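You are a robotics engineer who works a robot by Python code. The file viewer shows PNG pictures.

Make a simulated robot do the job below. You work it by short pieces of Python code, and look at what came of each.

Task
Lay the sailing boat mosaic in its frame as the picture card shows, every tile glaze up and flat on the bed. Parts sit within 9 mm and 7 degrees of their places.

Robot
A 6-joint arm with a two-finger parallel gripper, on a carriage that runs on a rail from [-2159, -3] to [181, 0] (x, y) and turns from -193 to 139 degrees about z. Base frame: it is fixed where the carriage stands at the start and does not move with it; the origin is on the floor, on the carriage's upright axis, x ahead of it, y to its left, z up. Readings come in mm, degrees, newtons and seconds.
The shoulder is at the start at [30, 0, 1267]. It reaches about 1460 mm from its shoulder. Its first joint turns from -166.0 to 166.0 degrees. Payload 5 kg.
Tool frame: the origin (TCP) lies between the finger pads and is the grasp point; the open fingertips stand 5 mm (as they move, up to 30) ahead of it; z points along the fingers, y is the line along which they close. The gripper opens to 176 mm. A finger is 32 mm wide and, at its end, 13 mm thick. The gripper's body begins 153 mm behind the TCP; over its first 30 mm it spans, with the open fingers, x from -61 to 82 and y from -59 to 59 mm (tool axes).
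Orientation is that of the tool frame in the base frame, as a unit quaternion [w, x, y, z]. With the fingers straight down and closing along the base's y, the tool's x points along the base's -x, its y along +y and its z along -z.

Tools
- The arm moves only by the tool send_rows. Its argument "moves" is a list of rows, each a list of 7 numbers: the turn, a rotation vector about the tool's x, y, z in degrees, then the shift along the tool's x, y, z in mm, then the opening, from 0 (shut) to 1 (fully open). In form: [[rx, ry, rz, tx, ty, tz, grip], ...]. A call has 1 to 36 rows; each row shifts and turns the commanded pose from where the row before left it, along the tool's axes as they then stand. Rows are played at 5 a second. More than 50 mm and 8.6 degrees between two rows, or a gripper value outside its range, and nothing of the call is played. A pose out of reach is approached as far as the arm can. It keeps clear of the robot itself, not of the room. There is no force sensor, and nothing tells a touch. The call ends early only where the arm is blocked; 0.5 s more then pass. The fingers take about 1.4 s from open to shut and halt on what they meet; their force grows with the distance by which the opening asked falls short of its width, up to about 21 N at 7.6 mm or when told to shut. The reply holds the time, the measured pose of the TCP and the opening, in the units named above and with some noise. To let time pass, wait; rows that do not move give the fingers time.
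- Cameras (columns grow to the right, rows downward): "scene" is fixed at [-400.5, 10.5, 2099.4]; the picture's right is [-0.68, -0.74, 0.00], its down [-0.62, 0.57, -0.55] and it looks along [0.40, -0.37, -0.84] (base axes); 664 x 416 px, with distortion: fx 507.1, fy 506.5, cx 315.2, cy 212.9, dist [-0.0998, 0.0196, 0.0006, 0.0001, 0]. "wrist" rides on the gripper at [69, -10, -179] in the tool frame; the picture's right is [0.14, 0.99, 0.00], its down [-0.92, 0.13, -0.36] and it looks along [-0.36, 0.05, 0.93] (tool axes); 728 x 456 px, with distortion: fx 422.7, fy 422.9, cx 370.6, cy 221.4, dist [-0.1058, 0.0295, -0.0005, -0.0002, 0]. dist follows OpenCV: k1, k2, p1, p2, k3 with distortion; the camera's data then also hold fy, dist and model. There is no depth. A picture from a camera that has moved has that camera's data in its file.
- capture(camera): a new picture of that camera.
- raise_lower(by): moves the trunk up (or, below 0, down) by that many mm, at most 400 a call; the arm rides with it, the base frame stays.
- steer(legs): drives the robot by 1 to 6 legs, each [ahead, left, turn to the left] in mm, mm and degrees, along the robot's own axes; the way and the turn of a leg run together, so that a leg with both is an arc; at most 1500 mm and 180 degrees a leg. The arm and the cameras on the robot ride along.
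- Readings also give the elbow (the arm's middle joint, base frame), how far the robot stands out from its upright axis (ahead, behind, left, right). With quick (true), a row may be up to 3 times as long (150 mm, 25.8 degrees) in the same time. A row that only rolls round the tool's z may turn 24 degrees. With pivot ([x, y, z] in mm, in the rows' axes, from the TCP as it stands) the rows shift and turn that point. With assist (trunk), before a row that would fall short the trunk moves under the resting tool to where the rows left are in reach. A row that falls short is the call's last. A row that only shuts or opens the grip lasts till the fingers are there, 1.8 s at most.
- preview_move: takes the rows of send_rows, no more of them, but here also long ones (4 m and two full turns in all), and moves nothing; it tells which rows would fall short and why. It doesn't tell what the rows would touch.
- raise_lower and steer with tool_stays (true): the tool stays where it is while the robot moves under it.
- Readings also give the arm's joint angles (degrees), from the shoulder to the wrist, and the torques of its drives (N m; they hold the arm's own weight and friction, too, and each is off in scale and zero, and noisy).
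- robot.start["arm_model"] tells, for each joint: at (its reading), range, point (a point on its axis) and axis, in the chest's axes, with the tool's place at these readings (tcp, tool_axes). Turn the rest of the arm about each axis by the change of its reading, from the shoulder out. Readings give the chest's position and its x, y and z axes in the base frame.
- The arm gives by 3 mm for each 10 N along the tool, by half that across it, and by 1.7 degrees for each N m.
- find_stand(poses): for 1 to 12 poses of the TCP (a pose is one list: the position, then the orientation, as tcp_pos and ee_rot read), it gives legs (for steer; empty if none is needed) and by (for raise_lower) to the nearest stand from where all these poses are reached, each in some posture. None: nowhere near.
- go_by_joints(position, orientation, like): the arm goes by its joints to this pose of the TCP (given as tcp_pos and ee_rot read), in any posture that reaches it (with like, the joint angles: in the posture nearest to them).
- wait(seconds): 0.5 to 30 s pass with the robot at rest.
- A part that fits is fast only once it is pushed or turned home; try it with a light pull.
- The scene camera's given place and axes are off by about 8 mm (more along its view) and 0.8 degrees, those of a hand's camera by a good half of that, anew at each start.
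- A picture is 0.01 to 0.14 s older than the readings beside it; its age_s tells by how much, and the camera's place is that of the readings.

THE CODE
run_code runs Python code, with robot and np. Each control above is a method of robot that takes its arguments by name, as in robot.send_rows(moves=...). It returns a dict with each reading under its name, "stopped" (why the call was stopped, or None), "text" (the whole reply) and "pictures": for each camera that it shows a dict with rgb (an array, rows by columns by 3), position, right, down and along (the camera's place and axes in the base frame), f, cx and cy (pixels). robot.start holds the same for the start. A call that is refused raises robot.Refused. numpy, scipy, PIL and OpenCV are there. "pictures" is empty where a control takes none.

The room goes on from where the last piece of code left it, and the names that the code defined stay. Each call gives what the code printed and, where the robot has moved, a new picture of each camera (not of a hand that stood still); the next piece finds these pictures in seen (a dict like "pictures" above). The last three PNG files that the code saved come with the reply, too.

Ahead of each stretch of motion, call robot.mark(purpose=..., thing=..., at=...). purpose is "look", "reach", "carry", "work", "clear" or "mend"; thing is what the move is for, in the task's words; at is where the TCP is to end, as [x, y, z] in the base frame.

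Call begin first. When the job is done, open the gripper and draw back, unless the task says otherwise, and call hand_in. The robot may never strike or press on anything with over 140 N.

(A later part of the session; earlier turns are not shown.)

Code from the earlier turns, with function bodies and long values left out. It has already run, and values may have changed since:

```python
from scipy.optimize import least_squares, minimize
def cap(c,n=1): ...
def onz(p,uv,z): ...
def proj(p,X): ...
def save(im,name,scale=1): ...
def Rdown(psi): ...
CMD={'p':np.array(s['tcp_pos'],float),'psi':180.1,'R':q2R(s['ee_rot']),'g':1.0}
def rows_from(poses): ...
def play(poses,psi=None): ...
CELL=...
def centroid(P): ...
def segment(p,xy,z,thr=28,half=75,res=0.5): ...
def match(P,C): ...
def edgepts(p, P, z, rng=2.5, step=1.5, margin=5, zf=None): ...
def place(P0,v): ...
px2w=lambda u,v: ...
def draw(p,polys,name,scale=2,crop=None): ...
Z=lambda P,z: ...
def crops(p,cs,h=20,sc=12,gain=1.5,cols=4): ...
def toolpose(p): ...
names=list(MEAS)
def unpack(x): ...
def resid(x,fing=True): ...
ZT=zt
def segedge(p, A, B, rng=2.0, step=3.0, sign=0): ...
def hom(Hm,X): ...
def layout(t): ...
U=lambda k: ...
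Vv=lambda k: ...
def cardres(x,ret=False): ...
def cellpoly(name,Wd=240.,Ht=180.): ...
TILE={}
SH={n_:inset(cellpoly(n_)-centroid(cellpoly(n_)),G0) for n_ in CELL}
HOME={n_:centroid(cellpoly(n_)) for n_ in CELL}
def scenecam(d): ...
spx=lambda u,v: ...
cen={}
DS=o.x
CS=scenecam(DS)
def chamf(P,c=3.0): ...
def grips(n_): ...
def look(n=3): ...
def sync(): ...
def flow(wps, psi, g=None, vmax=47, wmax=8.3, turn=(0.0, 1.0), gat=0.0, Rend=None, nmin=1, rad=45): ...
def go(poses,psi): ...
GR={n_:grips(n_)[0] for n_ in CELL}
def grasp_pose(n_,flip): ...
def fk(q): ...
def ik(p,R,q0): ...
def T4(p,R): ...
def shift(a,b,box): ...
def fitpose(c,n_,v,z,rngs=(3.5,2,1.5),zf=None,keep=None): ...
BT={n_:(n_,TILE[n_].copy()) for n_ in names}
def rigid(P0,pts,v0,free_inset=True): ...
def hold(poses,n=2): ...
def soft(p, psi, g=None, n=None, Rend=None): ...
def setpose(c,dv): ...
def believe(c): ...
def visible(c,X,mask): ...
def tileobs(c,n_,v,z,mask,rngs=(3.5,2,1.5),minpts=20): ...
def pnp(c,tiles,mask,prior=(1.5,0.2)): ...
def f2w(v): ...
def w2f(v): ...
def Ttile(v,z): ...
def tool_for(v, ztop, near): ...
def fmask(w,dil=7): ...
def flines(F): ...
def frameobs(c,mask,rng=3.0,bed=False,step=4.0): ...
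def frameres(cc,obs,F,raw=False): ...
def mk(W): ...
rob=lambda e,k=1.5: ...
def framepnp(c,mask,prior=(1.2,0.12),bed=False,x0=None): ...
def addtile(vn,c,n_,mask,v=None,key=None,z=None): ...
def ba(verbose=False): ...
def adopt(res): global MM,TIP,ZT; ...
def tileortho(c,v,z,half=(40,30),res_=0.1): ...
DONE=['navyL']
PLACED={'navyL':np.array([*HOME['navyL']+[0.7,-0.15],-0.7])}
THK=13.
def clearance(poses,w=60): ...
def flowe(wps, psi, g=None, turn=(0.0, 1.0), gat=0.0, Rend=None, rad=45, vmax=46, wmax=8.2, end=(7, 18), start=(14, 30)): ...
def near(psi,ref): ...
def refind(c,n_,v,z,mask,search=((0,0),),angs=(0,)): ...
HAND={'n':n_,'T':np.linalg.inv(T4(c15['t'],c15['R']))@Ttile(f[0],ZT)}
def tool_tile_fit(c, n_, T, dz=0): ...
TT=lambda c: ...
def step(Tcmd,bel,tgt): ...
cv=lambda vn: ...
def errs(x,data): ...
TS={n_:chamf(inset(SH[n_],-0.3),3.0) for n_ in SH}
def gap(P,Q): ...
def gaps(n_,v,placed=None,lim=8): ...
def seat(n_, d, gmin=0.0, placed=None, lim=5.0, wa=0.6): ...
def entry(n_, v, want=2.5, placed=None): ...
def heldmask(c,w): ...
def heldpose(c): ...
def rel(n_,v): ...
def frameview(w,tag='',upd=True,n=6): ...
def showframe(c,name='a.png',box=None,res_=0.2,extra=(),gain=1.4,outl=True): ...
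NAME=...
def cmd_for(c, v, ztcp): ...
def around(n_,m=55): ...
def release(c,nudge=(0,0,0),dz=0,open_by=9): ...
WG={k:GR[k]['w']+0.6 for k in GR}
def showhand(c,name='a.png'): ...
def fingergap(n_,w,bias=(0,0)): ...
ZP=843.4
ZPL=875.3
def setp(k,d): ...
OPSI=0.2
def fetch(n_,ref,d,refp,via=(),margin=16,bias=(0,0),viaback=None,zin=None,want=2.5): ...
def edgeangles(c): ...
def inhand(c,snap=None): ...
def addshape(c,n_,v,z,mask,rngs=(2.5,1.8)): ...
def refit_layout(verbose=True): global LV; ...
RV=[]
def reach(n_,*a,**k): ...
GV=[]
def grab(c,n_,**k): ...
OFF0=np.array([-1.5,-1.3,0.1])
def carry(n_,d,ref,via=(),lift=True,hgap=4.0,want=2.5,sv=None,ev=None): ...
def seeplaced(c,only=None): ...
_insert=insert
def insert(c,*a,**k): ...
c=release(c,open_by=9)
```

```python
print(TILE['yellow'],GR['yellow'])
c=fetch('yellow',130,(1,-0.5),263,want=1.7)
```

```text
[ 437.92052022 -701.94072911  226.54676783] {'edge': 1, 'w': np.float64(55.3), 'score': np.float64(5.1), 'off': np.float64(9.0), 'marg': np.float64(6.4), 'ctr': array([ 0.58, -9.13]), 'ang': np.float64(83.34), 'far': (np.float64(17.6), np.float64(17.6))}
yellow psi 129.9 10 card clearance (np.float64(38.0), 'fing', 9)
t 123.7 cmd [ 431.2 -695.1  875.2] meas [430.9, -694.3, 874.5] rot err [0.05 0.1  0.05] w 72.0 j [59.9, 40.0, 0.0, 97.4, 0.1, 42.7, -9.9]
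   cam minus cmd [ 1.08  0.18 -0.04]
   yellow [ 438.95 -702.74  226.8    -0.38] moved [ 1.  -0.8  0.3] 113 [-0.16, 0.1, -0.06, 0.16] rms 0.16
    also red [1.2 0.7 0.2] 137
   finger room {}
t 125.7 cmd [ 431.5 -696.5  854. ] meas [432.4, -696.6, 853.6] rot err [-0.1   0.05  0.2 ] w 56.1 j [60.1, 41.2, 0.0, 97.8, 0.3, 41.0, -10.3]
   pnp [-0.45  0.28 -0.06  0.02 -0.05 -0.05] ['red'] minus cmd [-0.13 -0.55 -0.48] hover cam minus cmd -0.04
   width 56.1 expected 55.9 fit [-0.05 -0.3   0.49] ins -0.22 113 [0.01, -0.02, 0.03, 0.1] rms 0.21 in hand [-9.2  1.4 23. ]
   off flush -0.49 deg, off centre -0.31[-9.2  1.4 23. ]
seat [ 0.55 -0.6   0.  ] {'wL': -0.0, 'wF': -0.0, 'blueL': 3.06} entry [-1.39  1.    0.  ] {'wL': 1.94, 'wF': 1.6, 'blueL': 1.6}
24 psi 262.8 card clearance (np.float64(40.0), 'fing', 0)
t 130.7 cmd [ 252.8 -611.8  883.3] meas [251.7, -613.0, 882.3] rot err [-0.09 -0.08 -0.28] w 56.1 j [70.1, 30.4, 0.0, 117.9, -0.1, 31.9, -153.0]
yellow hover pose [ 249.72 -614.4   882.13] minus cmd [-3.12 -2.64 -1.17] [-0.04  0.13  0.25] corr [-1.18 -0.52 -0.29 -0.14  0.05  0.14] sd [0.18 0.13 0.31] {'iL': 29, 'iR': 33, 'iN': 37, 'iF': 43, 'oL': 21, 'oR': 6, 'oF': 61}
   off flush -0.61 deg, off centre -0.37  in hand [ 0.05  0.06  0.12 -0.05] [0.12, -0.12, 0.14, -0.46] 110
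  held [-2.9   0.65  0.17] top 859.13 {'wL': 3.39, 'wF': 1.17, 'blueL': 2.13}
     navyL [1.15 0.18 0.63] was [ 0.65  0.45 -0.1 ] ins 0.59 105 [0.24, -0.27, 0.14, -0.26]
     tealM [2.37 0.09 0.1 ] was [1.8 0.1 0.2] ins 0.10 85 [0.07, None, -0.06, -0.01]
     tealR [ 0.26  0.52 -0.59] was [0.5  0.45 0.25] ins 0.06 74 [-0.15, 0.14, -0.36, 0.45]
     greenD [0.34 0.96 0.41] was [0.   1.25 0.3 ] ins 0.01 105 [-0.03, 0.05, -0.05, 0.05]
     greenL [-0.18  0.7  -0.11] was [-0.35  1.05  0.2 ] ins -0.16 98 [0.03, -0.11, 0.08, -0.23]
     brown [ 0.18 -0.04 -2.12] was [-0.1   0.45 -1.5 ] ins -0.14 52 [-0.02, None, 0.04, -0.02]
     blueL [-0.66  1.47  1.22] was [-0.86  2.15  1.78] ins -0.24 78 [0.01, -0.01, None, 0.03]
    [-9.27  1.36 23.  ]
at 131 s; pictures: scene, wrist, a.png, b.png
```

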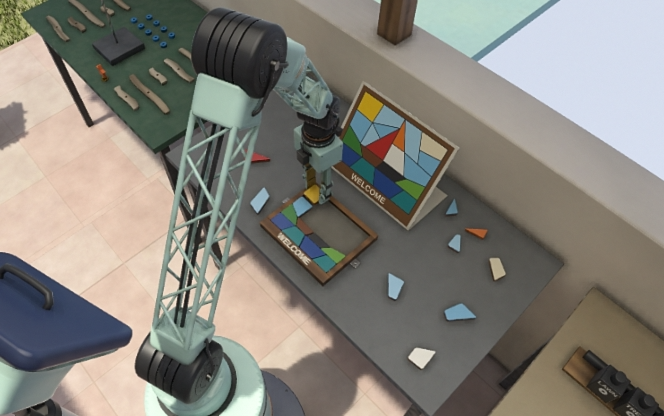

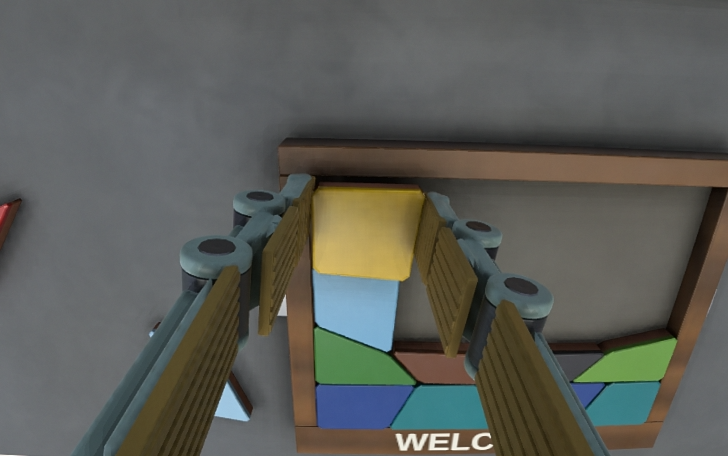

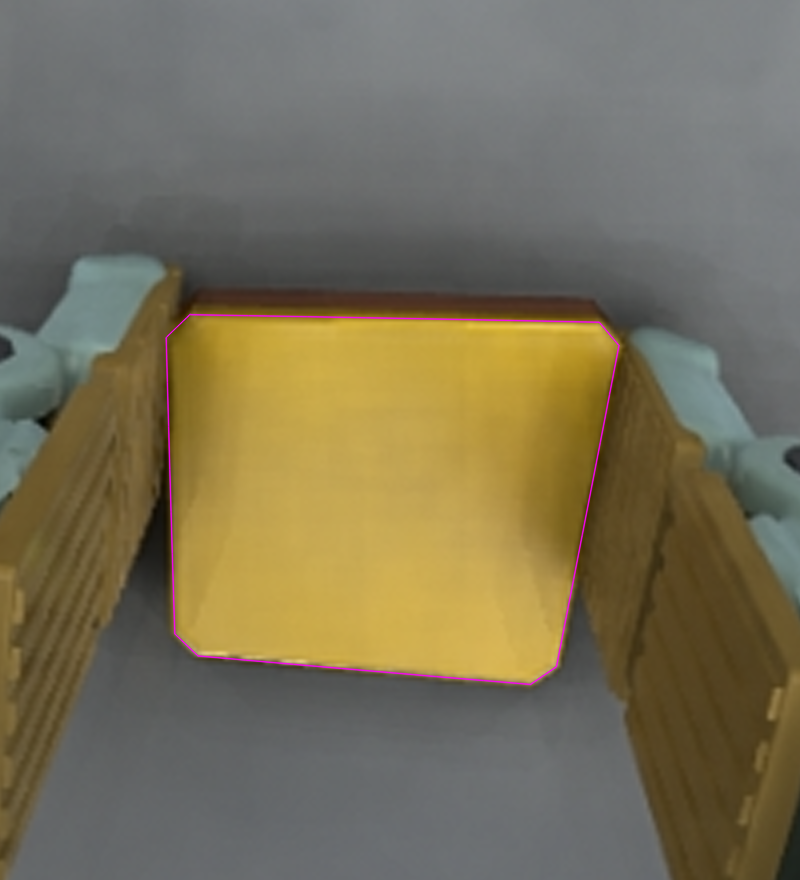

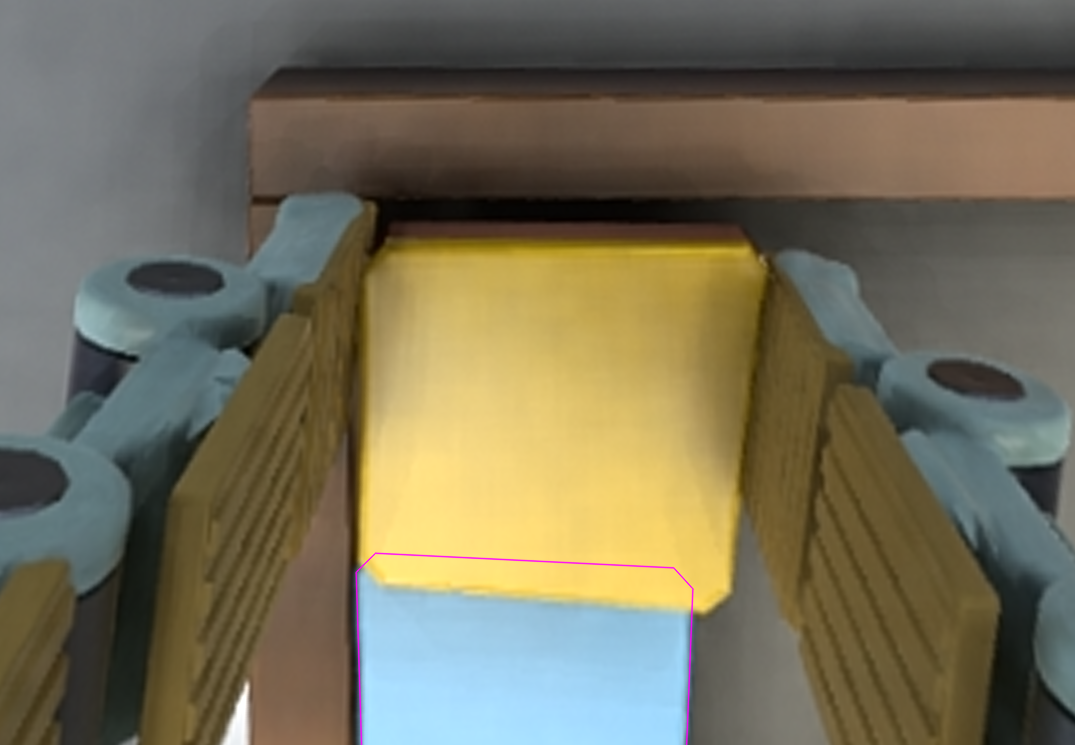

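```python
setp('blueL',[-0.75,1.8,1.45]); setp('greenD',[0.1,1.2,0.3]); setp('brown',[0,0.3,-1.7])
h=np.r_[HOME['yellow'],0]
c=insert(c,(1,0),873.2,over=0.2,sv=h+[0.2,0.2,0.2],ev=h+[-2.6,0.85,0.2])
showframe(c,box=around('yellow'),res_=0.12,outl=False)
```

```text
seat [0.2 0.2 0.2] entry [-2.6   0.85  0.2 ] {'wL': 3.07, 'wF': 1.36, 'blueL': 1.68}
t 132.1 cmd [ 256.1 -612.2  873.6] meas [255.9, -611.3, 873.5] rot err [-0.16  0.01 -0.25] w 56.1 j [69.7, 31.0, 0.0, 118.2, -0.3, 30.9, -152.5]
   torques [-0.34, -52.38, -1.15, -22.42, 0.44, 0.69, 0.82]
yellow in pose [ 253.25 -613.14  873.61] minus cmd [-2.89 -0.94 -0.03] [-0.18  0.26  0.26] corr [-0.18 -0.8  -0.72 -0.2   0.09  0.12] sd [0.17 0.13 0.33] {'iL': 30, 'iR': 25, 'iN': 37, 'iF': 42, 'oL': 20, 'oR': 5, 'oF': 59}
   off flush -0.25 deg, off centre -0.34  in hand [ 0.01 -0.11 -0.36 -0.1 ] [0.11, -0.17, 0.07, -0.29] 111
  held [ 0.58  1.73 -0.15] top 850.58 {'wL': -0.09, 'wF': 2.28, 'blueL': 0.43}
     navyL [1.06 0.12 0.71] was [ 0.65  0.45 -0.1 ] ins 0.63 105 [0.25, -0.31, 0.13, -0.21]
     tealM [2.43 0.17 0.37] was [1.8 0.1 0.2] ins 0.09 80 [0.05, None, -0.06, -0.02]
     tealR [ 0.29  0.44 -0.52] was [0.5  0.45 0.25] ins 0.00 81 [-0.11, 0.15, -0.34, 0.3]
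     greenD [0.12 1.21 0.48] was [0.1 1.2 0.3] ins -0.07 105 [0.03, 0.08, -0.05, 0.03]
     greenL [-0.22  0.68  0.06] was [-0.35  1.05  0.2 ] ins -0.14 98 [0.04, -0.03, 0.08, -0.18]
     brown [-0.06  0.1  -1.71] was [ 0.   0.3 -1.7] ins -0.11 50 [-0.02, None, 0.0, -0.01]
     blueL [-0.63  1.52  1.17] was [-0.75  1.8   1.45] ins -0.28 83 [-0.01, -0.01, None, 0.01]
at 132 s; pictures: scene, wrist, a.png
```

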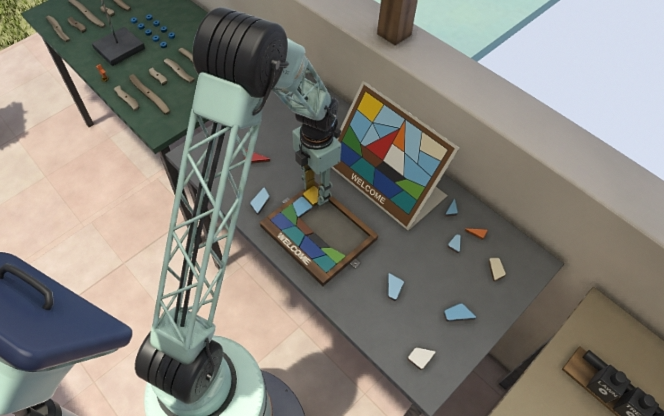

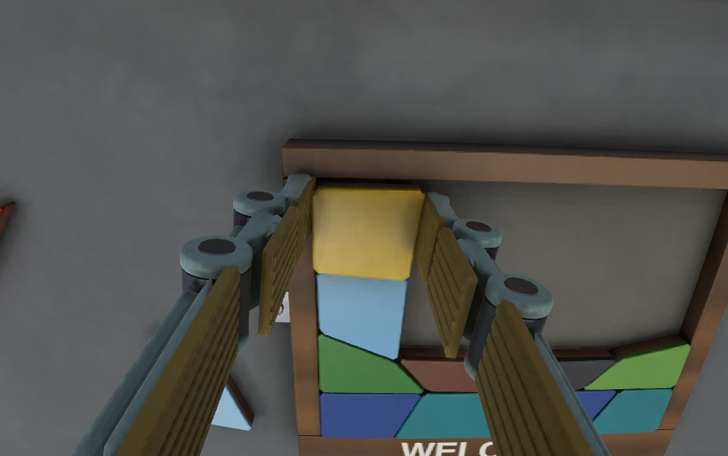

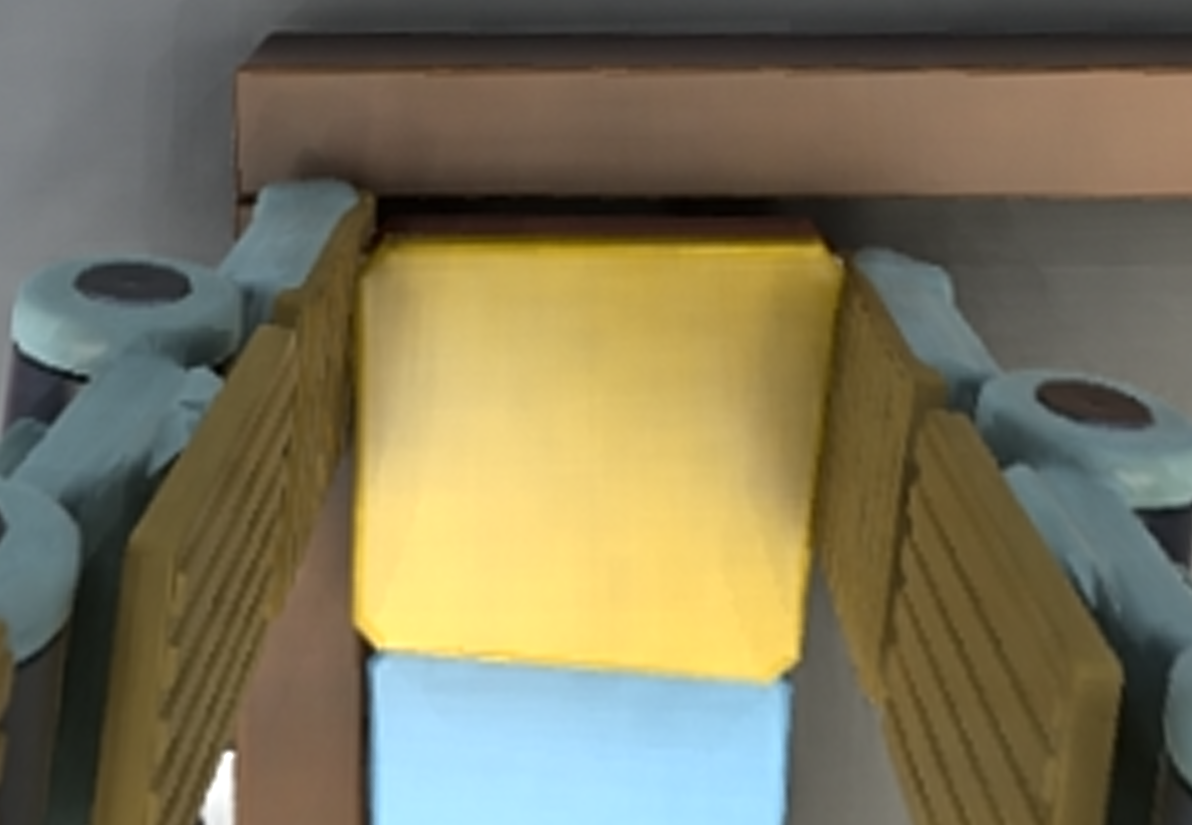

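```python
c=release(c,(-0.3,-1.0,0.1),open_by=9)
showframe(c,outl=False)
```

```text
t 133.4 cmd [ 255.8 -613.2  873.6] meas [256.0, -613.0, 873.3] rot err [ 0.15 -0.17 -0.4 ] w 65.3 j [69.9, 31.1, 0.0, 118.1, 0.4, 30.9, -153.5]
yellow let go pose [ 253.15 -613.89  873.17] minus cmd [-2.7  -0.69 -0.46] [-0.07 -0.11  0.36] corr [-1.23  0.47  0.38 -0.15  0.08  0.15] sd [0.15 0.11 0.34] {'iL': 41, 'iR': 25, 'iN': 36, 'iF': 55, 'oL': 21, 'oR': 4, 'oF': 58}
  lies [-1.39 -0.54  0.41] ins -0.02 105 [0.06, -0.06, 0.05, -0.06] rms 0.16 {'wL': 1.79, 'wF': -0.13, 'blueL': 3.05}
     navyL [1.23 0.35 0.46] was [ 0.65  0.45 -0.1 ] ins 0.64 105 [0.27, -0.32, 0.19, -0.34]
     tealM [ 2.45  0.28 -0.08] was [1.8 0.1 0.2] ins 0.15 88 [-0.01, None, -0.06, 0.01]
     tealR [ 0.26  0.52 -0.49] was [0.5  0.45 0.25] ins 0.07 68 [-0.17, 0.11, -0.27, 0.61]
     greenD [0.11 1.26 0.37] was [0.1 1.2 0.3] ins -0.05 105 [-0.0, 0.03, -0.06, -0.02]
     greenL [-0.21  0.71 -0.01] was [-0.35  1.05  0.2 ] ins -0.13 95 [0.05, -0.05, 0.12, -0.16]
     brown [ 0.13  0.03 -1.55] was [ 0.   0.3 -1.7] ins -0.13 66 [-0.04, None, 0.02, -0.08]
     blueL [-0.76  2.24  1.85] was [-0.75  1.8   1.45] ins 0.04 108 [-0.14, 0.11, -0.1, 0.28]
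     yellow [-1.39 -0.53  0.36] was [-1.39 -0.54  0.41] ins -0.02 102 [0.06, -0.06, 0.04, -0.05]
at 133 s; pictures: scene, wrist, a.png
```

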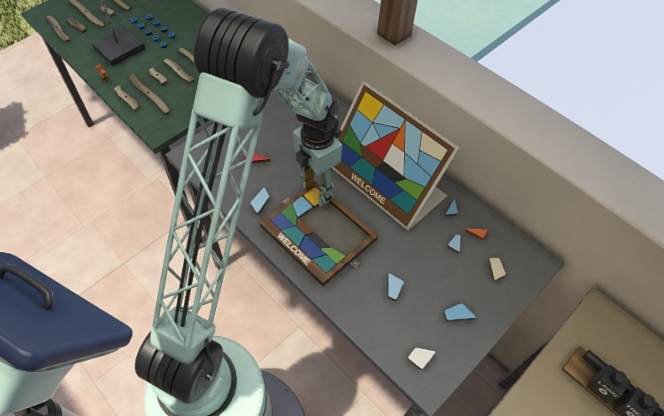

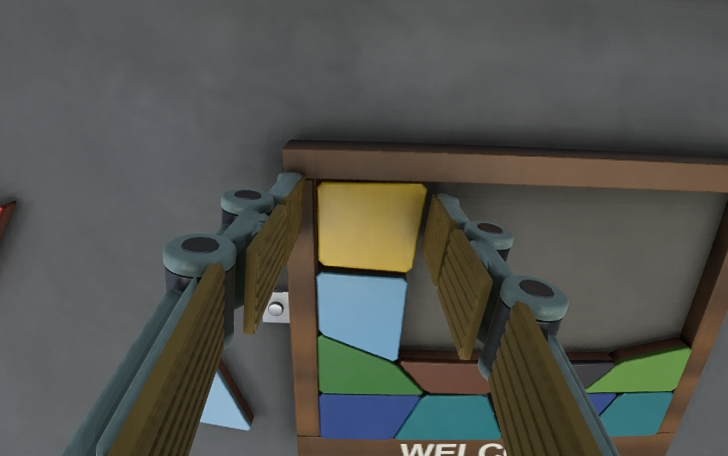

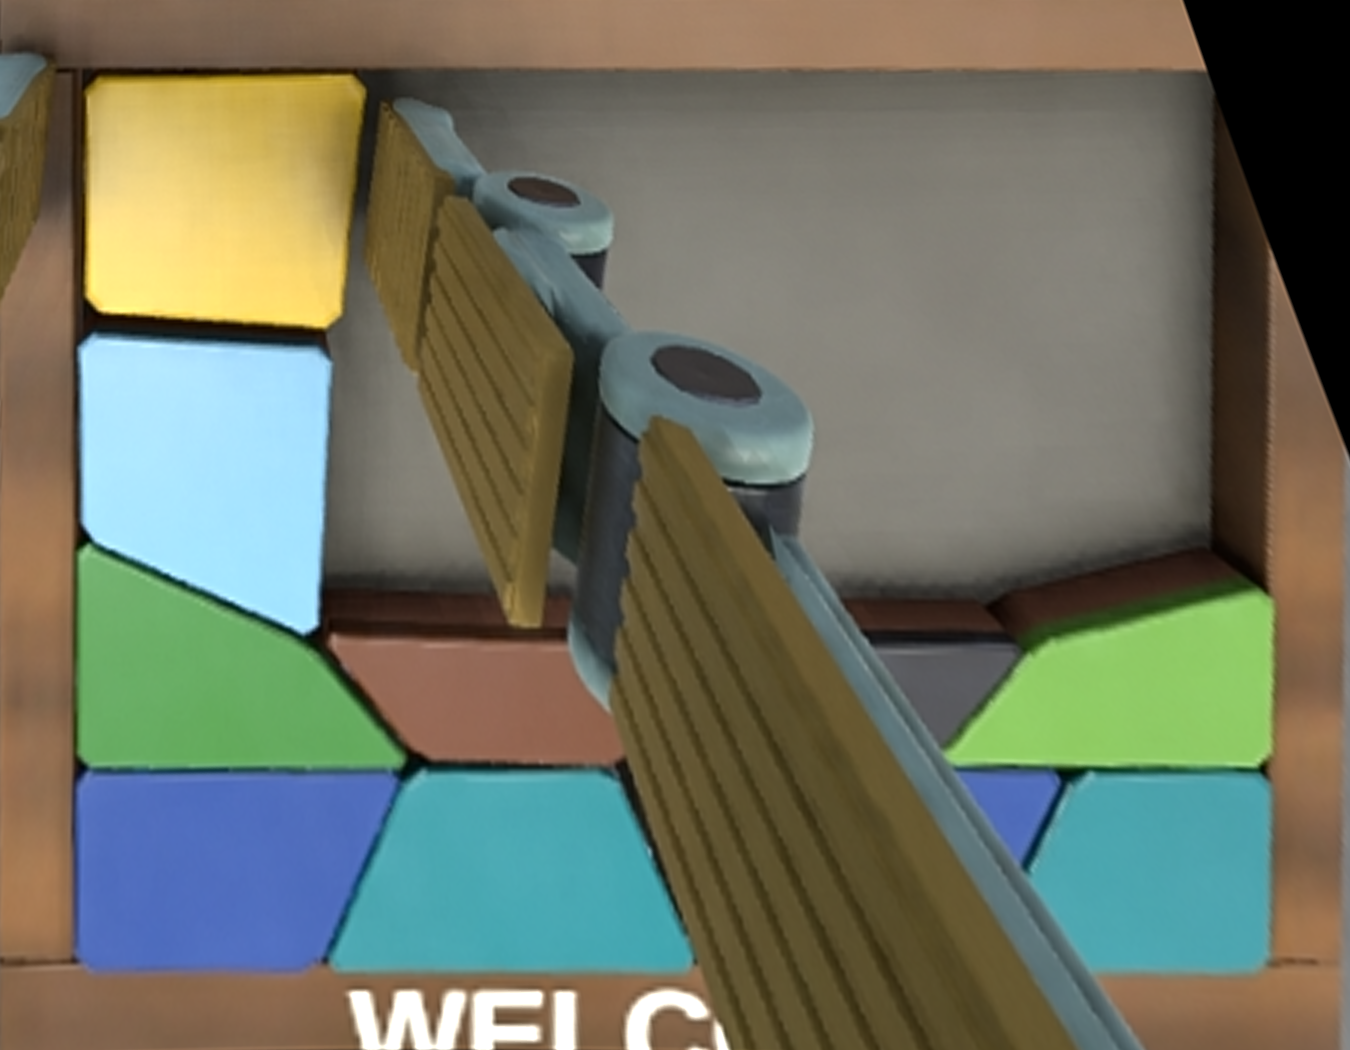

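```python
setp('blueL',[-0.8,2.2,1.8]); setp('greenL',[-0.3,0.85,0.05]); setp('brown',[0.05,0.2,-1.6])
_play=play
def play(poses,psi=None):
    if len(poses)>8:
        t=robot.preview_move(moves=rows_from(poses[:36]))['text']
        if 'every row is in reach' not in t: raise RuntimeError(t)
    return _play(poses,psi)
print(grasp_pose('blueR',0),GR['blueR'])
c=fetch('blueR',230,(-1,1),175)
```

```text
(array([-292.84511579, -644.26431696]), np.float64(409.91405850104957)) {'edge': 3, 'w': np.float64(43.7), 'score': np.float64(11.6), 'off': np.float64(9.0), 'marg': np.float64(13.4), 'ctr': array([9.38, 3.53]), 'ang': np.float64(174.47), 'far': (np.float64(10.6), np.float64(11.7))}
blueR psi 229.9 17 card clearance (np.float64(73.4), 'tip', 7)
t 137.2 cmd [-292.5 -643.3  875.2] meas [-292.2, -645.3, 875.9] rot err [-0.06 -0.15 -0.14] w 59.8 j [116.6, 34.8, 0.0, 109.0, -0.1, 36.4, -166.6]
   cam minus cmd [-0.5  -1.2   1.26]
   blueR [-288.68 -631.59  236.29   -0.2 ] moved [1.7 2.9 0.9] 120 [-0.3, -0.11, 0.29, -0.04, 0.16] rms 0.19
    also paletop [1.6 2.6 0.6] 52
   finger room {}
t 139.3 cmd [-290.6 -640.2  854. ] meas [-290.5, -642.4, 853.5] rot err [-0.21 -0.1   0.1 ] w 44.1 j [116.4, 36.1, 0.0, 110.0, -0.3, 34.1, -166.8]
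   pnp [0. 0. 0. 0. 0. 0.] [] minus cmd [-2.36 -4.28 -0.04] hover cam minus cmd 1.26
   width 44.1 expected 44.3 fit [ 0.17 -0.24  0.19] ins 0.08 116 [-0.69, -0.15, 0.43, -0.09, 0.16] rms 0.33 in hand [-8.92  4.13 23.02]
   off flush -0.19 deg, off centre -0.31[-8.92  4.13 23.02]
seat [-0.54  1.82  0.05] {'wR': -0.0, 'greenL': -0.0, 'black': 0.21} entry [ 1.95 -0.44 -0.  ] {'wR': 2.5, 'greenL': 2.77, 'black': 2.5}
22 psi 354.3 card clearance (np.float64(126.5), 'tip', 11)
Traceback (most recent call last):
  File "code75", line 10, in <module>
    c=fetch('blueR',230,(-1,1),175)
  File "code53", line 11, in fetch
    c=carry(n_,d,refp,via=via[::-1] if viaback is None else viaback,want=want); print('   ',HAND['T'][:3,3].round(2))
  File "code69", line 13, in carry
    r=play(ps,psi); w=r['grip_width']; assert w>10,'tile lost'
  File "code75", line 7, in play
    if 'every row is in reach' not in t: raise RuntimeError(t)
                                         ^^^^^^^^^^^^^^^^^^^^^
RuntimeError: would fall short: row 3, 4, 5, 6, 7, 8, 9, 10, 11, 12, 13, 14, 15, 16 (row 3: joint 6 at its end (1 is at the shoulder); short by 8.0 mm and 4.0 degrees; another posture of the arm reaches the last pose; with assist the robot looks for a place from which the rows are in reach)
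at 139 s; pictures: scene, wrist, a.png
```

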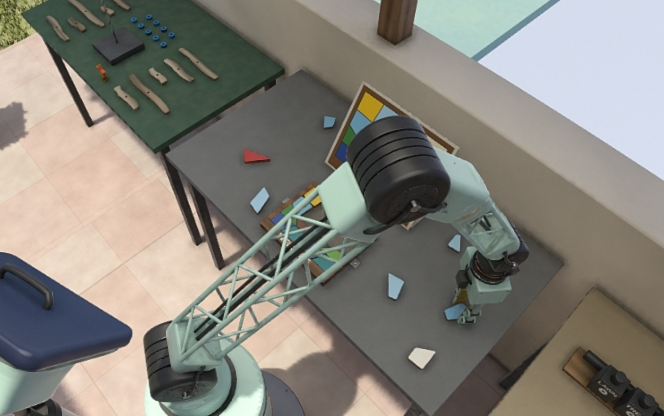

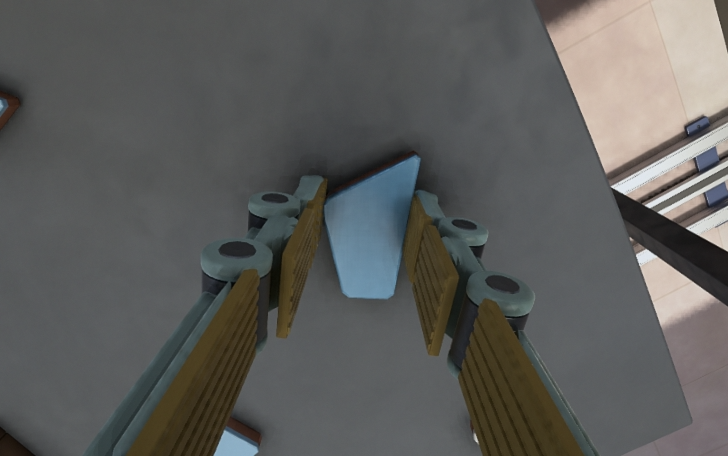

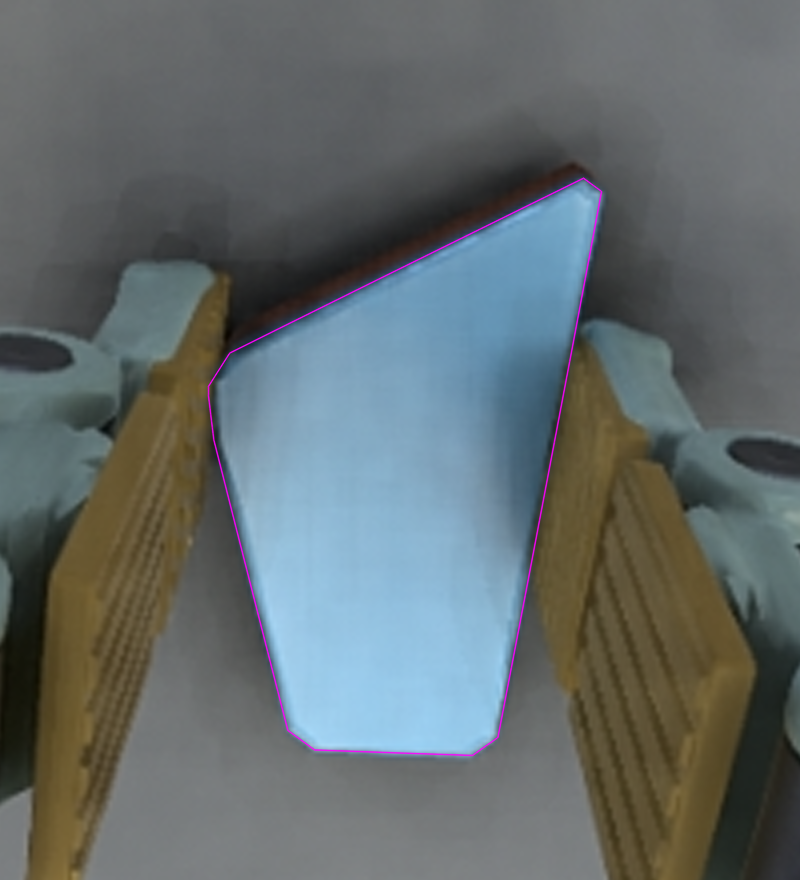

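```python
def options(n_,cur=None):
    cur=CMD['psi'] if cur is None else cur; out=[]
    xy,psi=grasp_pose(n_,0); hw=f2w([*HOME[n_],0]); j1=lambda p:np.degrees(np.arctan2(-p[1],p[0]-30))
    for a in [psi+180*k for k in range(-4,4)]:
        if abs(180-j1(xy)-a)>168: continue
        for b in [a-TILE[n_][2]+360*k for k in range(-2,4)]:
            if abs(180-j1(hw)-b)<=166: out.append((round(abs(a-cur)+abs(b-a)),round(a),round(b)))
    return sorted(out)
c=carry('blueR',(-1,1),-5); print(HAND['T'][:3,3])
showframe(c,'b.png',box=around('blueR',62),res_=0.15)
for k in CELL:
    if k not in DONE and k!='blueR': print(k,TILE[k].round(0),options(k))
```

```text
seat [-0.54  1.82  0.05] {'wR': -0.0, 'greenL': -0.0, 'black': 0.21} entry [ 1.95 -0.44 -0.  ] {'wR': 2.5, 'greenL': 2.77, 'black': 2.5}
36 psi -5.7 card clearance (np.float64(129.6), 'tip', 20)
t 146.6 cmd [  90.  -540.   883.3] meas [89.2, -541.2, 883.2] rot err [ 0.1  -0.23 -0.25] w 0.2 j [83.6, 24.5, 0.0, 131.2, -0.4, 24.4, 102.2]
Traceback (most recent call last):
  File "code76", line 10, in <module>
    c=carry('blueR',(-1,1),-5); print(HAND['T'][:3,3])
  File "code69", line 13, in carry
    r=play(ps,psi); w=r['grip_width']; assert w>10,'tile lost'
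                                              ^^^^
AssertionError: tile lost
at 147 s; pictures: scene, wrist
```

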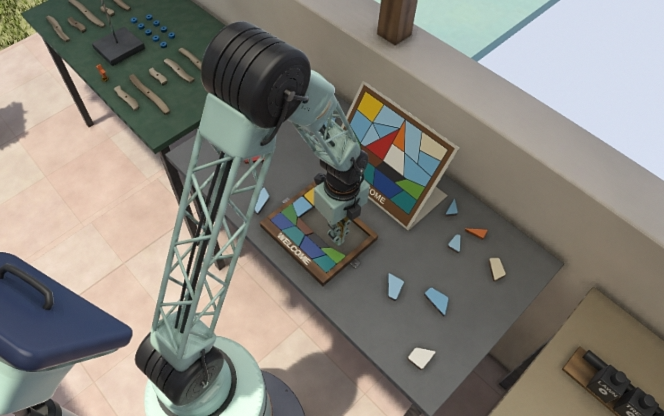

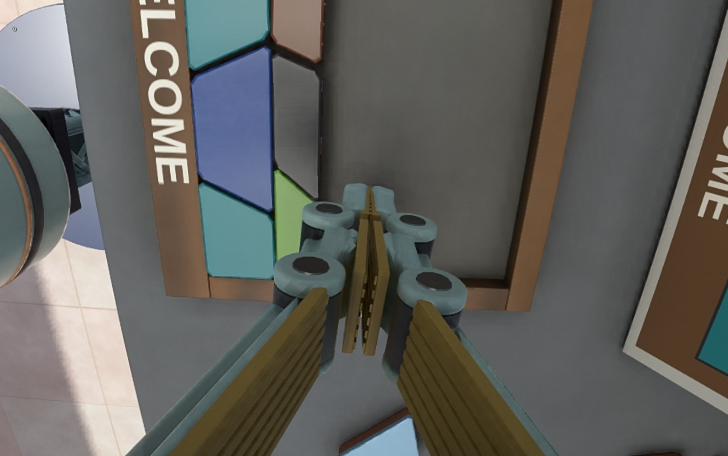

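```python
HAND['n']=None; OLDT=dict(TILE)
Sn=cap('scene',8)
left=[k for k in CELL if k not in DONE and k!='blueR']
vis=['paletop','white','cream','orange','palesm','bluetri','bluesm']
obs=[]
for k in vis:
    c_=dict(CS,rgb=Sn['rgb']); C,col=segment(c_,TILE[k][:2]-([2,4] if TILE[k][0]<0 else [0,0]),ZT,thr=30); obs.append((k,proj(c_,[[*centroid(C),ZT]])[0]))
X3=np.array([[*centroid(place(SH[k],TILE[k])),ZT] for k,_ in obs]+[[*centroid(place(SH[k],BT[k][1])),ZT] for k in names]); U2=np.array([u for _,u in obs]+[cen[k] for k in names])
o=least_squares(lambda d:np.r_[rob((proj(scenecam(d),X3)-U2).ravel()/0.3),d[:3]/10,d[3:]/0.6],DS); print(o.x.round(2),(proj(scenecam(o.x),X3)-U2).round(1).tolist())
DS=o.x; CS=scenecam(DS); Cn=dict(CS,rgb=Sn['rgb'])
C,col=segment(Cn,onz(Cn,[(437,300)],ZT)[0,:2],ZT,thr=30); b_,alt=match(cellpoly('blueR'),C); print(col,b_,alt)
v=b_[1]
for it in range(2): v,e,rms=rigid(SH['blueR'],edgepts(Cn,place(SH['blueR'],v),ZT,rng=3.5),v)
print(v,e,rms); TILE['blueR']=v[:3].copy(); print(options('blueR'),fingergap('blueR',60))
draw(Cn,[Z(place(TS[k],TILE[k]),ZT) for k in vis+['blueR']],'a.png',6,(370,190,530,380))
# apparent size of each tile when gripped, against its size from the hover picture
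for k,c2 in GV:
    c1=[q[1] for q in RV if q[0]==k][0]; print(k,'hover z err',round(c1['t'][2]-875.2,2),'grip z (camera data) minus planned',round(toolpose(c2['raw'])[0][2]-c2['t'][2],2))
```

```text
[ 2.64  6.74 13.29 -0.56  0.18 -0.67] [[-1.3, -0.1], [-0.0, 0.1], [0.0, 0.1], [0.1, -0.0], [0.1, -0.1], [0.0, -0.2], [5.7, 2.1], [0.1, -0.1], [-1.1, -0.1], [0.1, -0.1], [-0.0, -0.4], [0.0, 0.2], [-0.2, -0.1], [-0.1, 0.1], [0.0, 0.5], [0.2, 0.2]]
[116.68326 157.7212  178.47083] (np.float64(0.3523739484440911), array([-224.98788753, -623.1555671 ,  178.17688298,    2.07614297])) (np.float64(4.701056904445334), array([-221.01117359, -623.93817476,   -3.03279771,    0.8394704 ]))
[-224.8885826  -622.92399665  178.28665285   -0.18278937] [0.25, -0.07, 0.07, 0.07, 0.01] 0.38315492580199734
[(183, -7, 174), (357, 173, -6)] {}
brown hover z err -0.2 grip z (camera data) minus planned -0.09
blueL hover z err 1.83 grip z (camera data) minus planned 1.49
yellow hover z err -0.02 grip z (camera data) minus planned -0.43
blueR hover z err 1.28 grip z (camera data) minus planned -0.04
at 147 s; pictures: a.png
```

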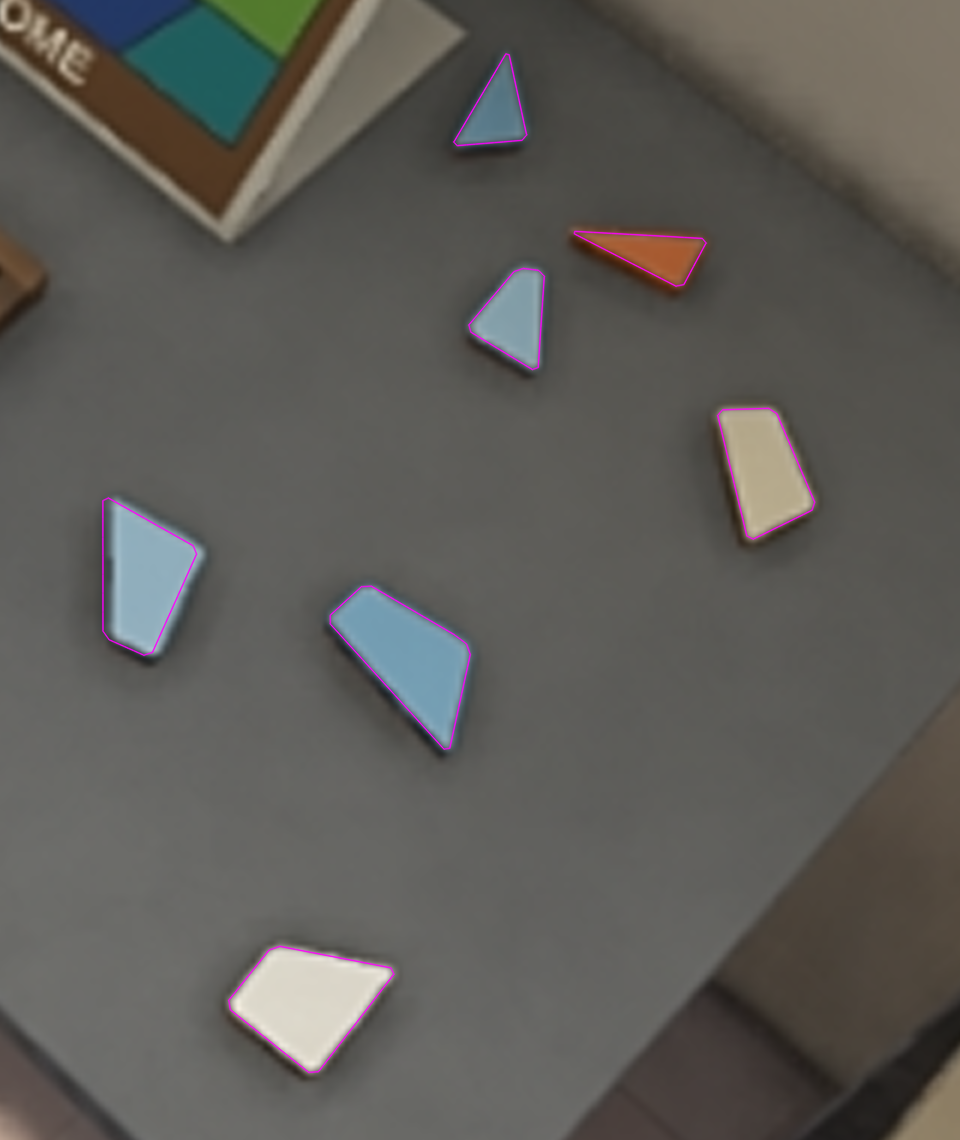

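```python
g=GR['blueR']; e_=np.array([np.cos(np.radians(g['ang'])),np.sin(np.radians(g['ang']))]); g['ctr']=g['ctr']-e_*np.sign(e_@g['ctr'])*4.0; print(g['ctr'])
ZIN=21.9
_mark=robot.mark
c=reach('blueR',-7); print(fingergap('blueR',c['w']))
c=grab(c,'blueR'); showhand(c); inhand(c); T_a=HAND['T'].copy()
robot.mark(purpose='mend',thing=NAME['blueR'],at=[*map(float,f2w([*HOME['blueR'],0])[:2]),ZPL])
r=play(soft(CMD['p']+[0,0,14],CMD['psi'],n=2),CMD['psi']); a=look(5); a['w']=r['grip_width']
r=robot.wait(seconds=2.0); b=look(5); b['w']=r['grip_width']; print(a['w'],b['w'])
for c_ in (c,a,b):
    cc,f=tool_tile_fit(c_,'blueR',T_a); print(f[0].round(2),f[2])
save(np.hstack([crops(q['raw'],[(370,215)],h=100,sc=2,cols=1,gain=1.3) for q in(c,a,b)]),'b.png')
```

```text
[5.39861649 3.91546771]
blueR psi -7.2 13 card clearance (np.float64(118.4), 'tip', 5)
t 149.5 cmd [-230.1 -625.7  875.2] meas [-230.3, -629.2, 874.6] rot err [ 0.11 -0.12 -0.59] w 60.1 j [112.4, 32.5, 0.0, 114.6, -0.2, 32.9, 74.4]
   cam minus cmd [-0.68 -2.87 -0.22]
   blueR [-224.95 -621.18  178.71    0.1 ] moved [-0.1  1.7  0.4] 117 [-0.69, -0.07, 0.35, -0.12, 0.05] rms 0.34
    also palesm [0.  1.9 0.2] 63
    also cream [ 0.2  2.2 -0.4] 105
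    also white [-0.   2.6  0.2] 96
{}
t 151.7 cmd [-230.  -623.   852.9] meas [-229.4, -626.5, 853.2] rot err [-0.01 -0.23 -0.26] w 43.9 j [112.4, 33.8, 0.0, 115.5, -0.3, 30.5, 74.5]
   pnp [ 2.04  2.56 -0.42 -0.06  0.04  0.04] ['palesm', 'cream', 'white'] minus cmd [-0.2  -3.84  1.09] hover cam minus cmd -0.22
   width 43.9 expected 44.3 fit [ 0.19 -0.15  0.68] ins 0.26 117 [-1.02, -0.12, 0.29, -0.03, 0.11] rms 0.32 in hand [ 5.21 -4.29 21.88]
   off flush -0.68 deg, off centre 0.19t 152.5 cmd [-230.  -623.   866.9] meas [-229.3, -626.7, 866.9] rot err [-0.01 -0.23 -0.26] w 43.9 j [112.4, 32.9, 0.0, 115.2, -0.3, 31.7, 74.5]
43.9 43.9
[-0.    0.    0.    0.26] [-1.02, -0.12, 0.29, -0.03, 0.11]
[-0.05  0.02  0.07  0.28] [-1.03, -0.07, 0.26, -0.03, 0.16]
[-0.08  0.02  0.07  0.29] [-1.04, -0.05, 0.24, -0.03, 0.03]
at 155 s; pictures: scene, wrist, a.png, b.png
```

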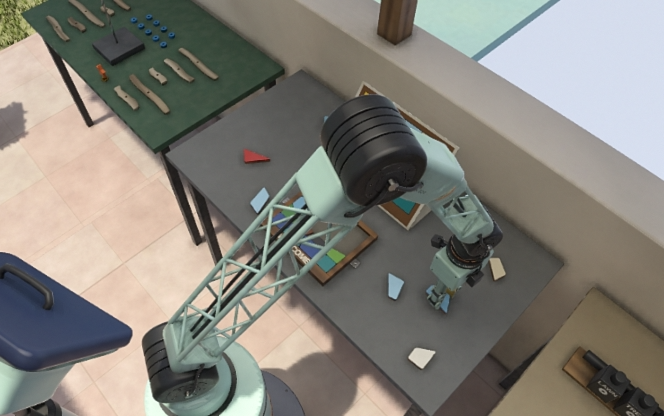

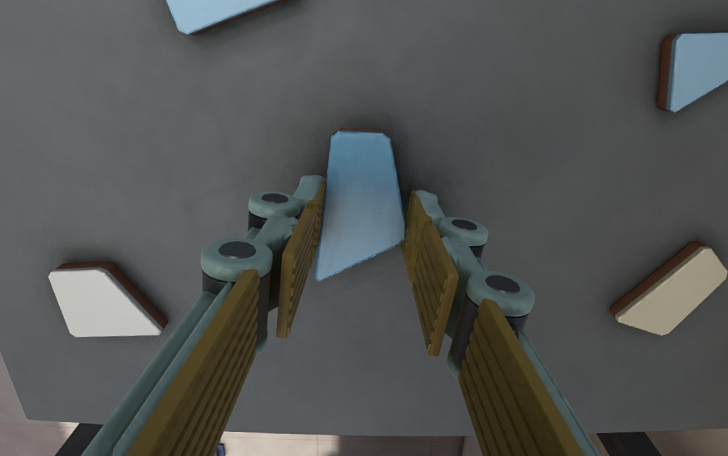

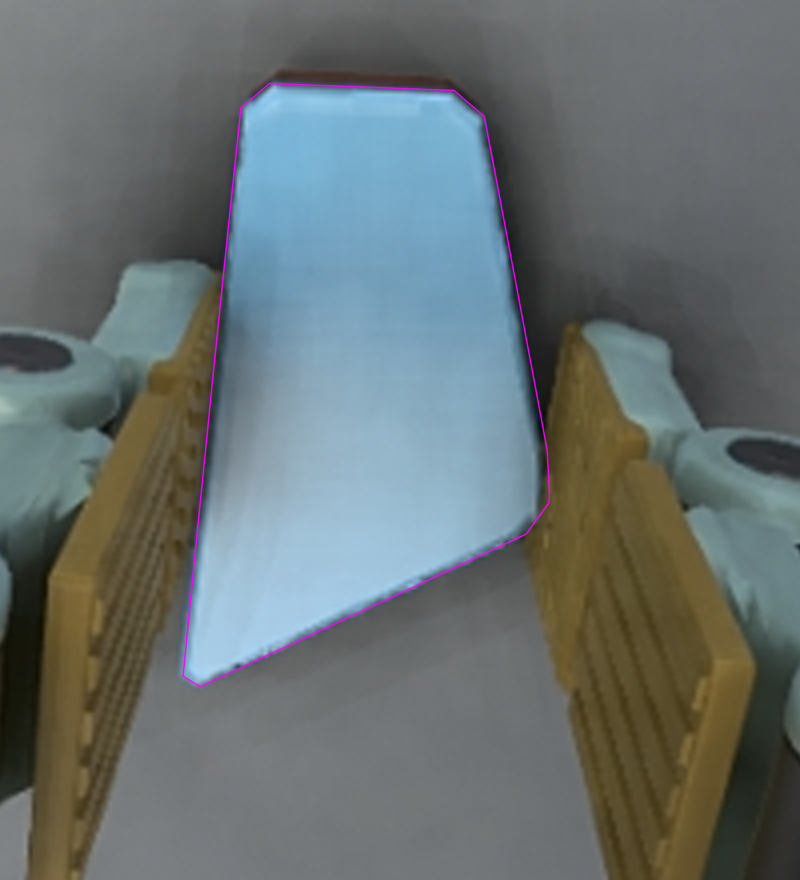

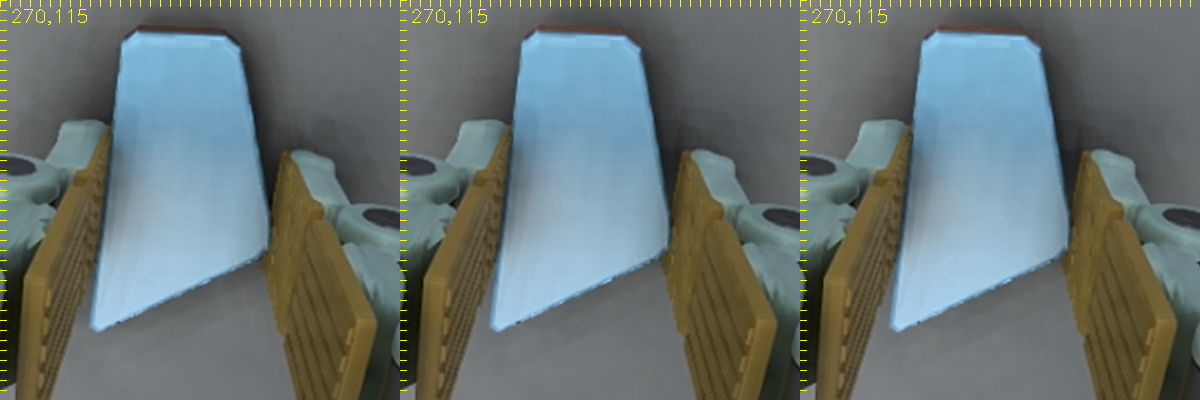

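```python
HAND['T'][2,3]+=0.5; inhand(b)
c=carry('blueR',(-1,1),175,lift=False); print(HAND['T'][:3,3])
showframe(c,'b.png',box=around('blueR',62),res_=0.15)
```

```text
off flush -0.78 deg, off centre 0.23seat [-0.54  1.82  0.05] {'wR': -0.0, 'greenL': -0.0, 'black': 0.21} entry [ 1.95 -0.44 -0.  ] {'wR': 2.5, 'greenL': 2.77, 'black': 2.5}
28 psi 173.7 card clearance (np.float64(128.6), 'tip', 10)
t 160.2 cmd [  88.2 -539.8  882.7] meas [87.5, -539.8, 883.2] rot err [ 0.11 -0.01 -0.26] w 43.9 j [84.0, 24.4, 0.0, 131.5, -0.1, 24.1, -77.8]
blueR hover pose [  85.1  -540.77  882.93] minus cmd [-3.08 -0.99  0.25] [-0.14  0.23  0.28] corr [-0.93  0.75 -1.99 -0.    0.09  0.04] sd [0.1  0.17 0.13] {'iR': 36, 'iN': 20, 'iF': 22, 'oR': 46, 'oN': 19, 'oF': 31}
   off flush -0.32 deg, off centre 0.14  in hand [ 0.26 -0.08 -0.46  0.06] [-0.83, -0.08, 0.36, 0.05, 0.19] 118
  held [ 1.49 -0.37 -0.38] top 860.58 {'wR': 1.96, 'greenL': 2.39, 'black': 2.52}
     tealR [-0.35  0.46 -0.29] was [0.5  0.45 0.25] ins 0.54 93 [-0.12, 0.15, -0.28, 0.14]
     greenD [-1.3   1.17  0.21] was [0.1 1.2 0.3] ins 0.20 77 [-0.03, -0.06, -0.0, None]
     greenL [-0.5   0.97 -0.09] was [-0.3   0.85  0.05] ins -0.10 62 [-0.0, 0.03, -0.03, None]
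     brown [-0.62  0.05 -1.69] was [ 0.05  0.2  -1.6 ] ins 0.32 70 [-0.06, 0.04, -0.05, 0.02]
     blueL [-2.45  2.09  1.16] was [-0.8  2.2  1.8] ins 0.19 85 [-0.0, -0.03, 0.01, None]
     yellow [-2.73 -0.47  1.07] was [-1.39 -0.54  0.41] ins -0.05 65 [0.0, 0.0, 0.01, None]
[ 4.86099847 -4.31018906 22.38208868]
at 160 s; pictures: scene, wrist, b.png
```

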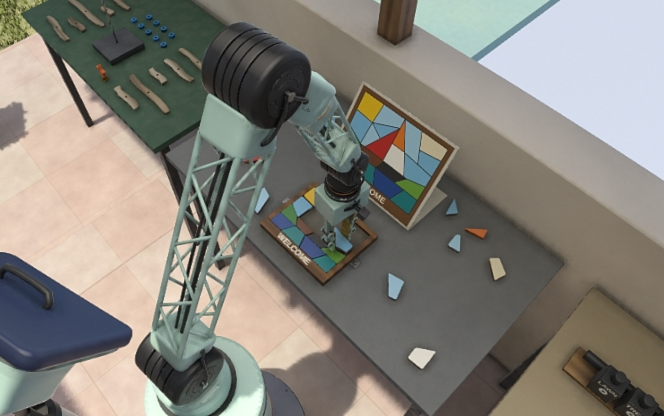

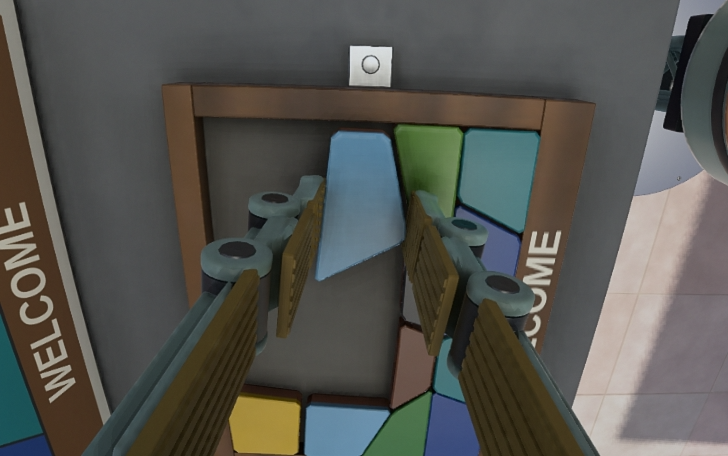

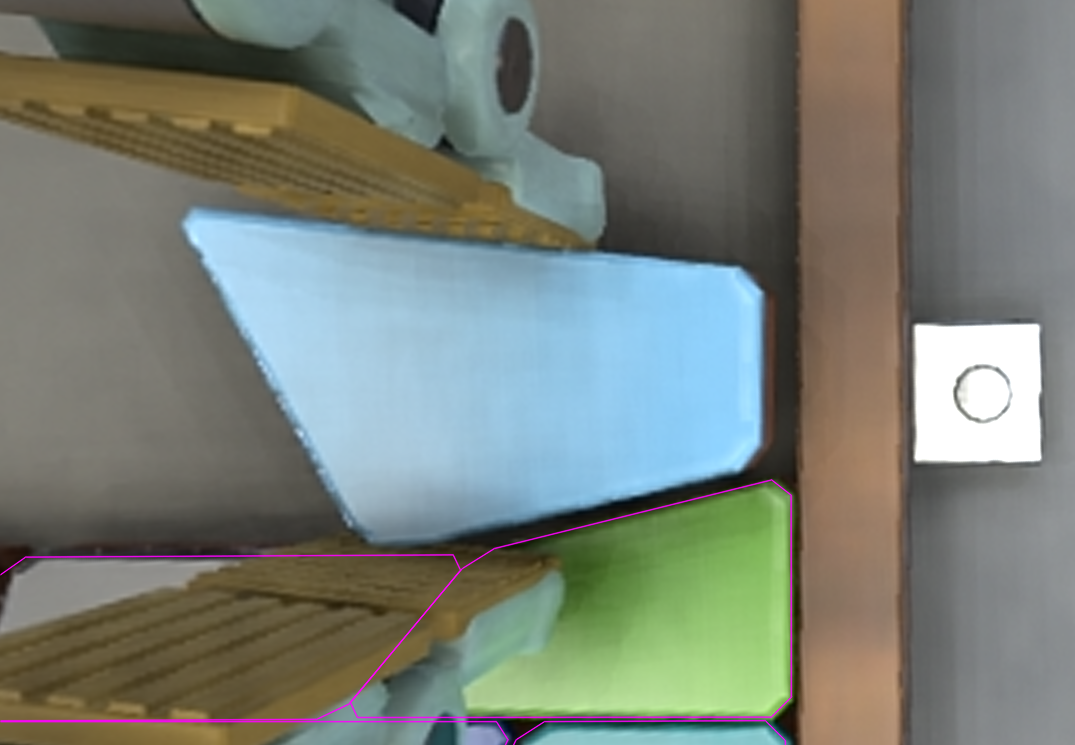

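```python
h=np.r_[HOME['blueR'],0]
c=insert(c,(0,1),ZPL-0.4,over=1.1,sv=h+[-0.2,1.85,0])
showframe(c,box=around('blueR'),res_=0.12,outl=False)
```

```text
seat [-0.2   1.85  0.  ] entry [ 1.45  0.06 -0.01] {'wR': 2.0, 'greenL': 2.16, 'black': 2.0}
t 161.7 cmd [  86.5 -536.4  874.6] meas [85.8, -536.0, 875.2] rot err [ 0.    0.   -0.22] w 43.9 j [84.2, 24.9, 0.0, 132.1, 0.2, 22.9, -78.6]
   torques [0.45, -43.93, -0.8, -18.94, 0.06, 0.63, 0.91]
blueR in pose [  83.89 -537.66  875.14] minus cmd [-2.57 -1.24  0.51] [-0.11 -0.01  0.36] corr [ 0.48  0.25 -1.26 -0.01  0.07  0.11] sd [0.09 0.16 0.12] {'iR': 36, 'iN': 19, 'iF': 19, 'oR': 46, 'oN': 12, 'oF': 32}
   off flush -0.29 deg, off centre 0.08  in hand [ 0.08 -0.06 -0.03  0.08] [-0.72, -0.1, 0.45, 0.0, 0.11] 118
  held [0.5  2.64 0.05] top 852.76 {'wR': 1.04, 'greenL': -0.55, 'black': -0.6}
     tealR [-0.29  0.54 -0.45] was [0.5  0.45 0.25] ins 0.59 83 [-0.11, 0.14, -0.2, 0.22]
     greenD [0.09 1.15 0.81] was [0.1 1.2 0.3] ins -0.16 62 [-0.04, -0.09, -0.03, None]
     brown [ 0.18  0.11 -2.47] was [ 0.05  0.2  -1.6 ] ins 0.23 80 [-0.42, 0.17, -0.09, 0.17]
     blueL [-1.53  2.05  1.58] was [-0.8  2.2  1.8] ins 0.09 73 [0.01, 0.03, -0.03, None]
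     yellow [-2.21 -0.73  1.04] was [-1.39 -0.54  0.41] ins -0.11 52 [-0.04, -0.0, 0.0, None]
at 162 s; pictures: scene, wrist, a.png
```

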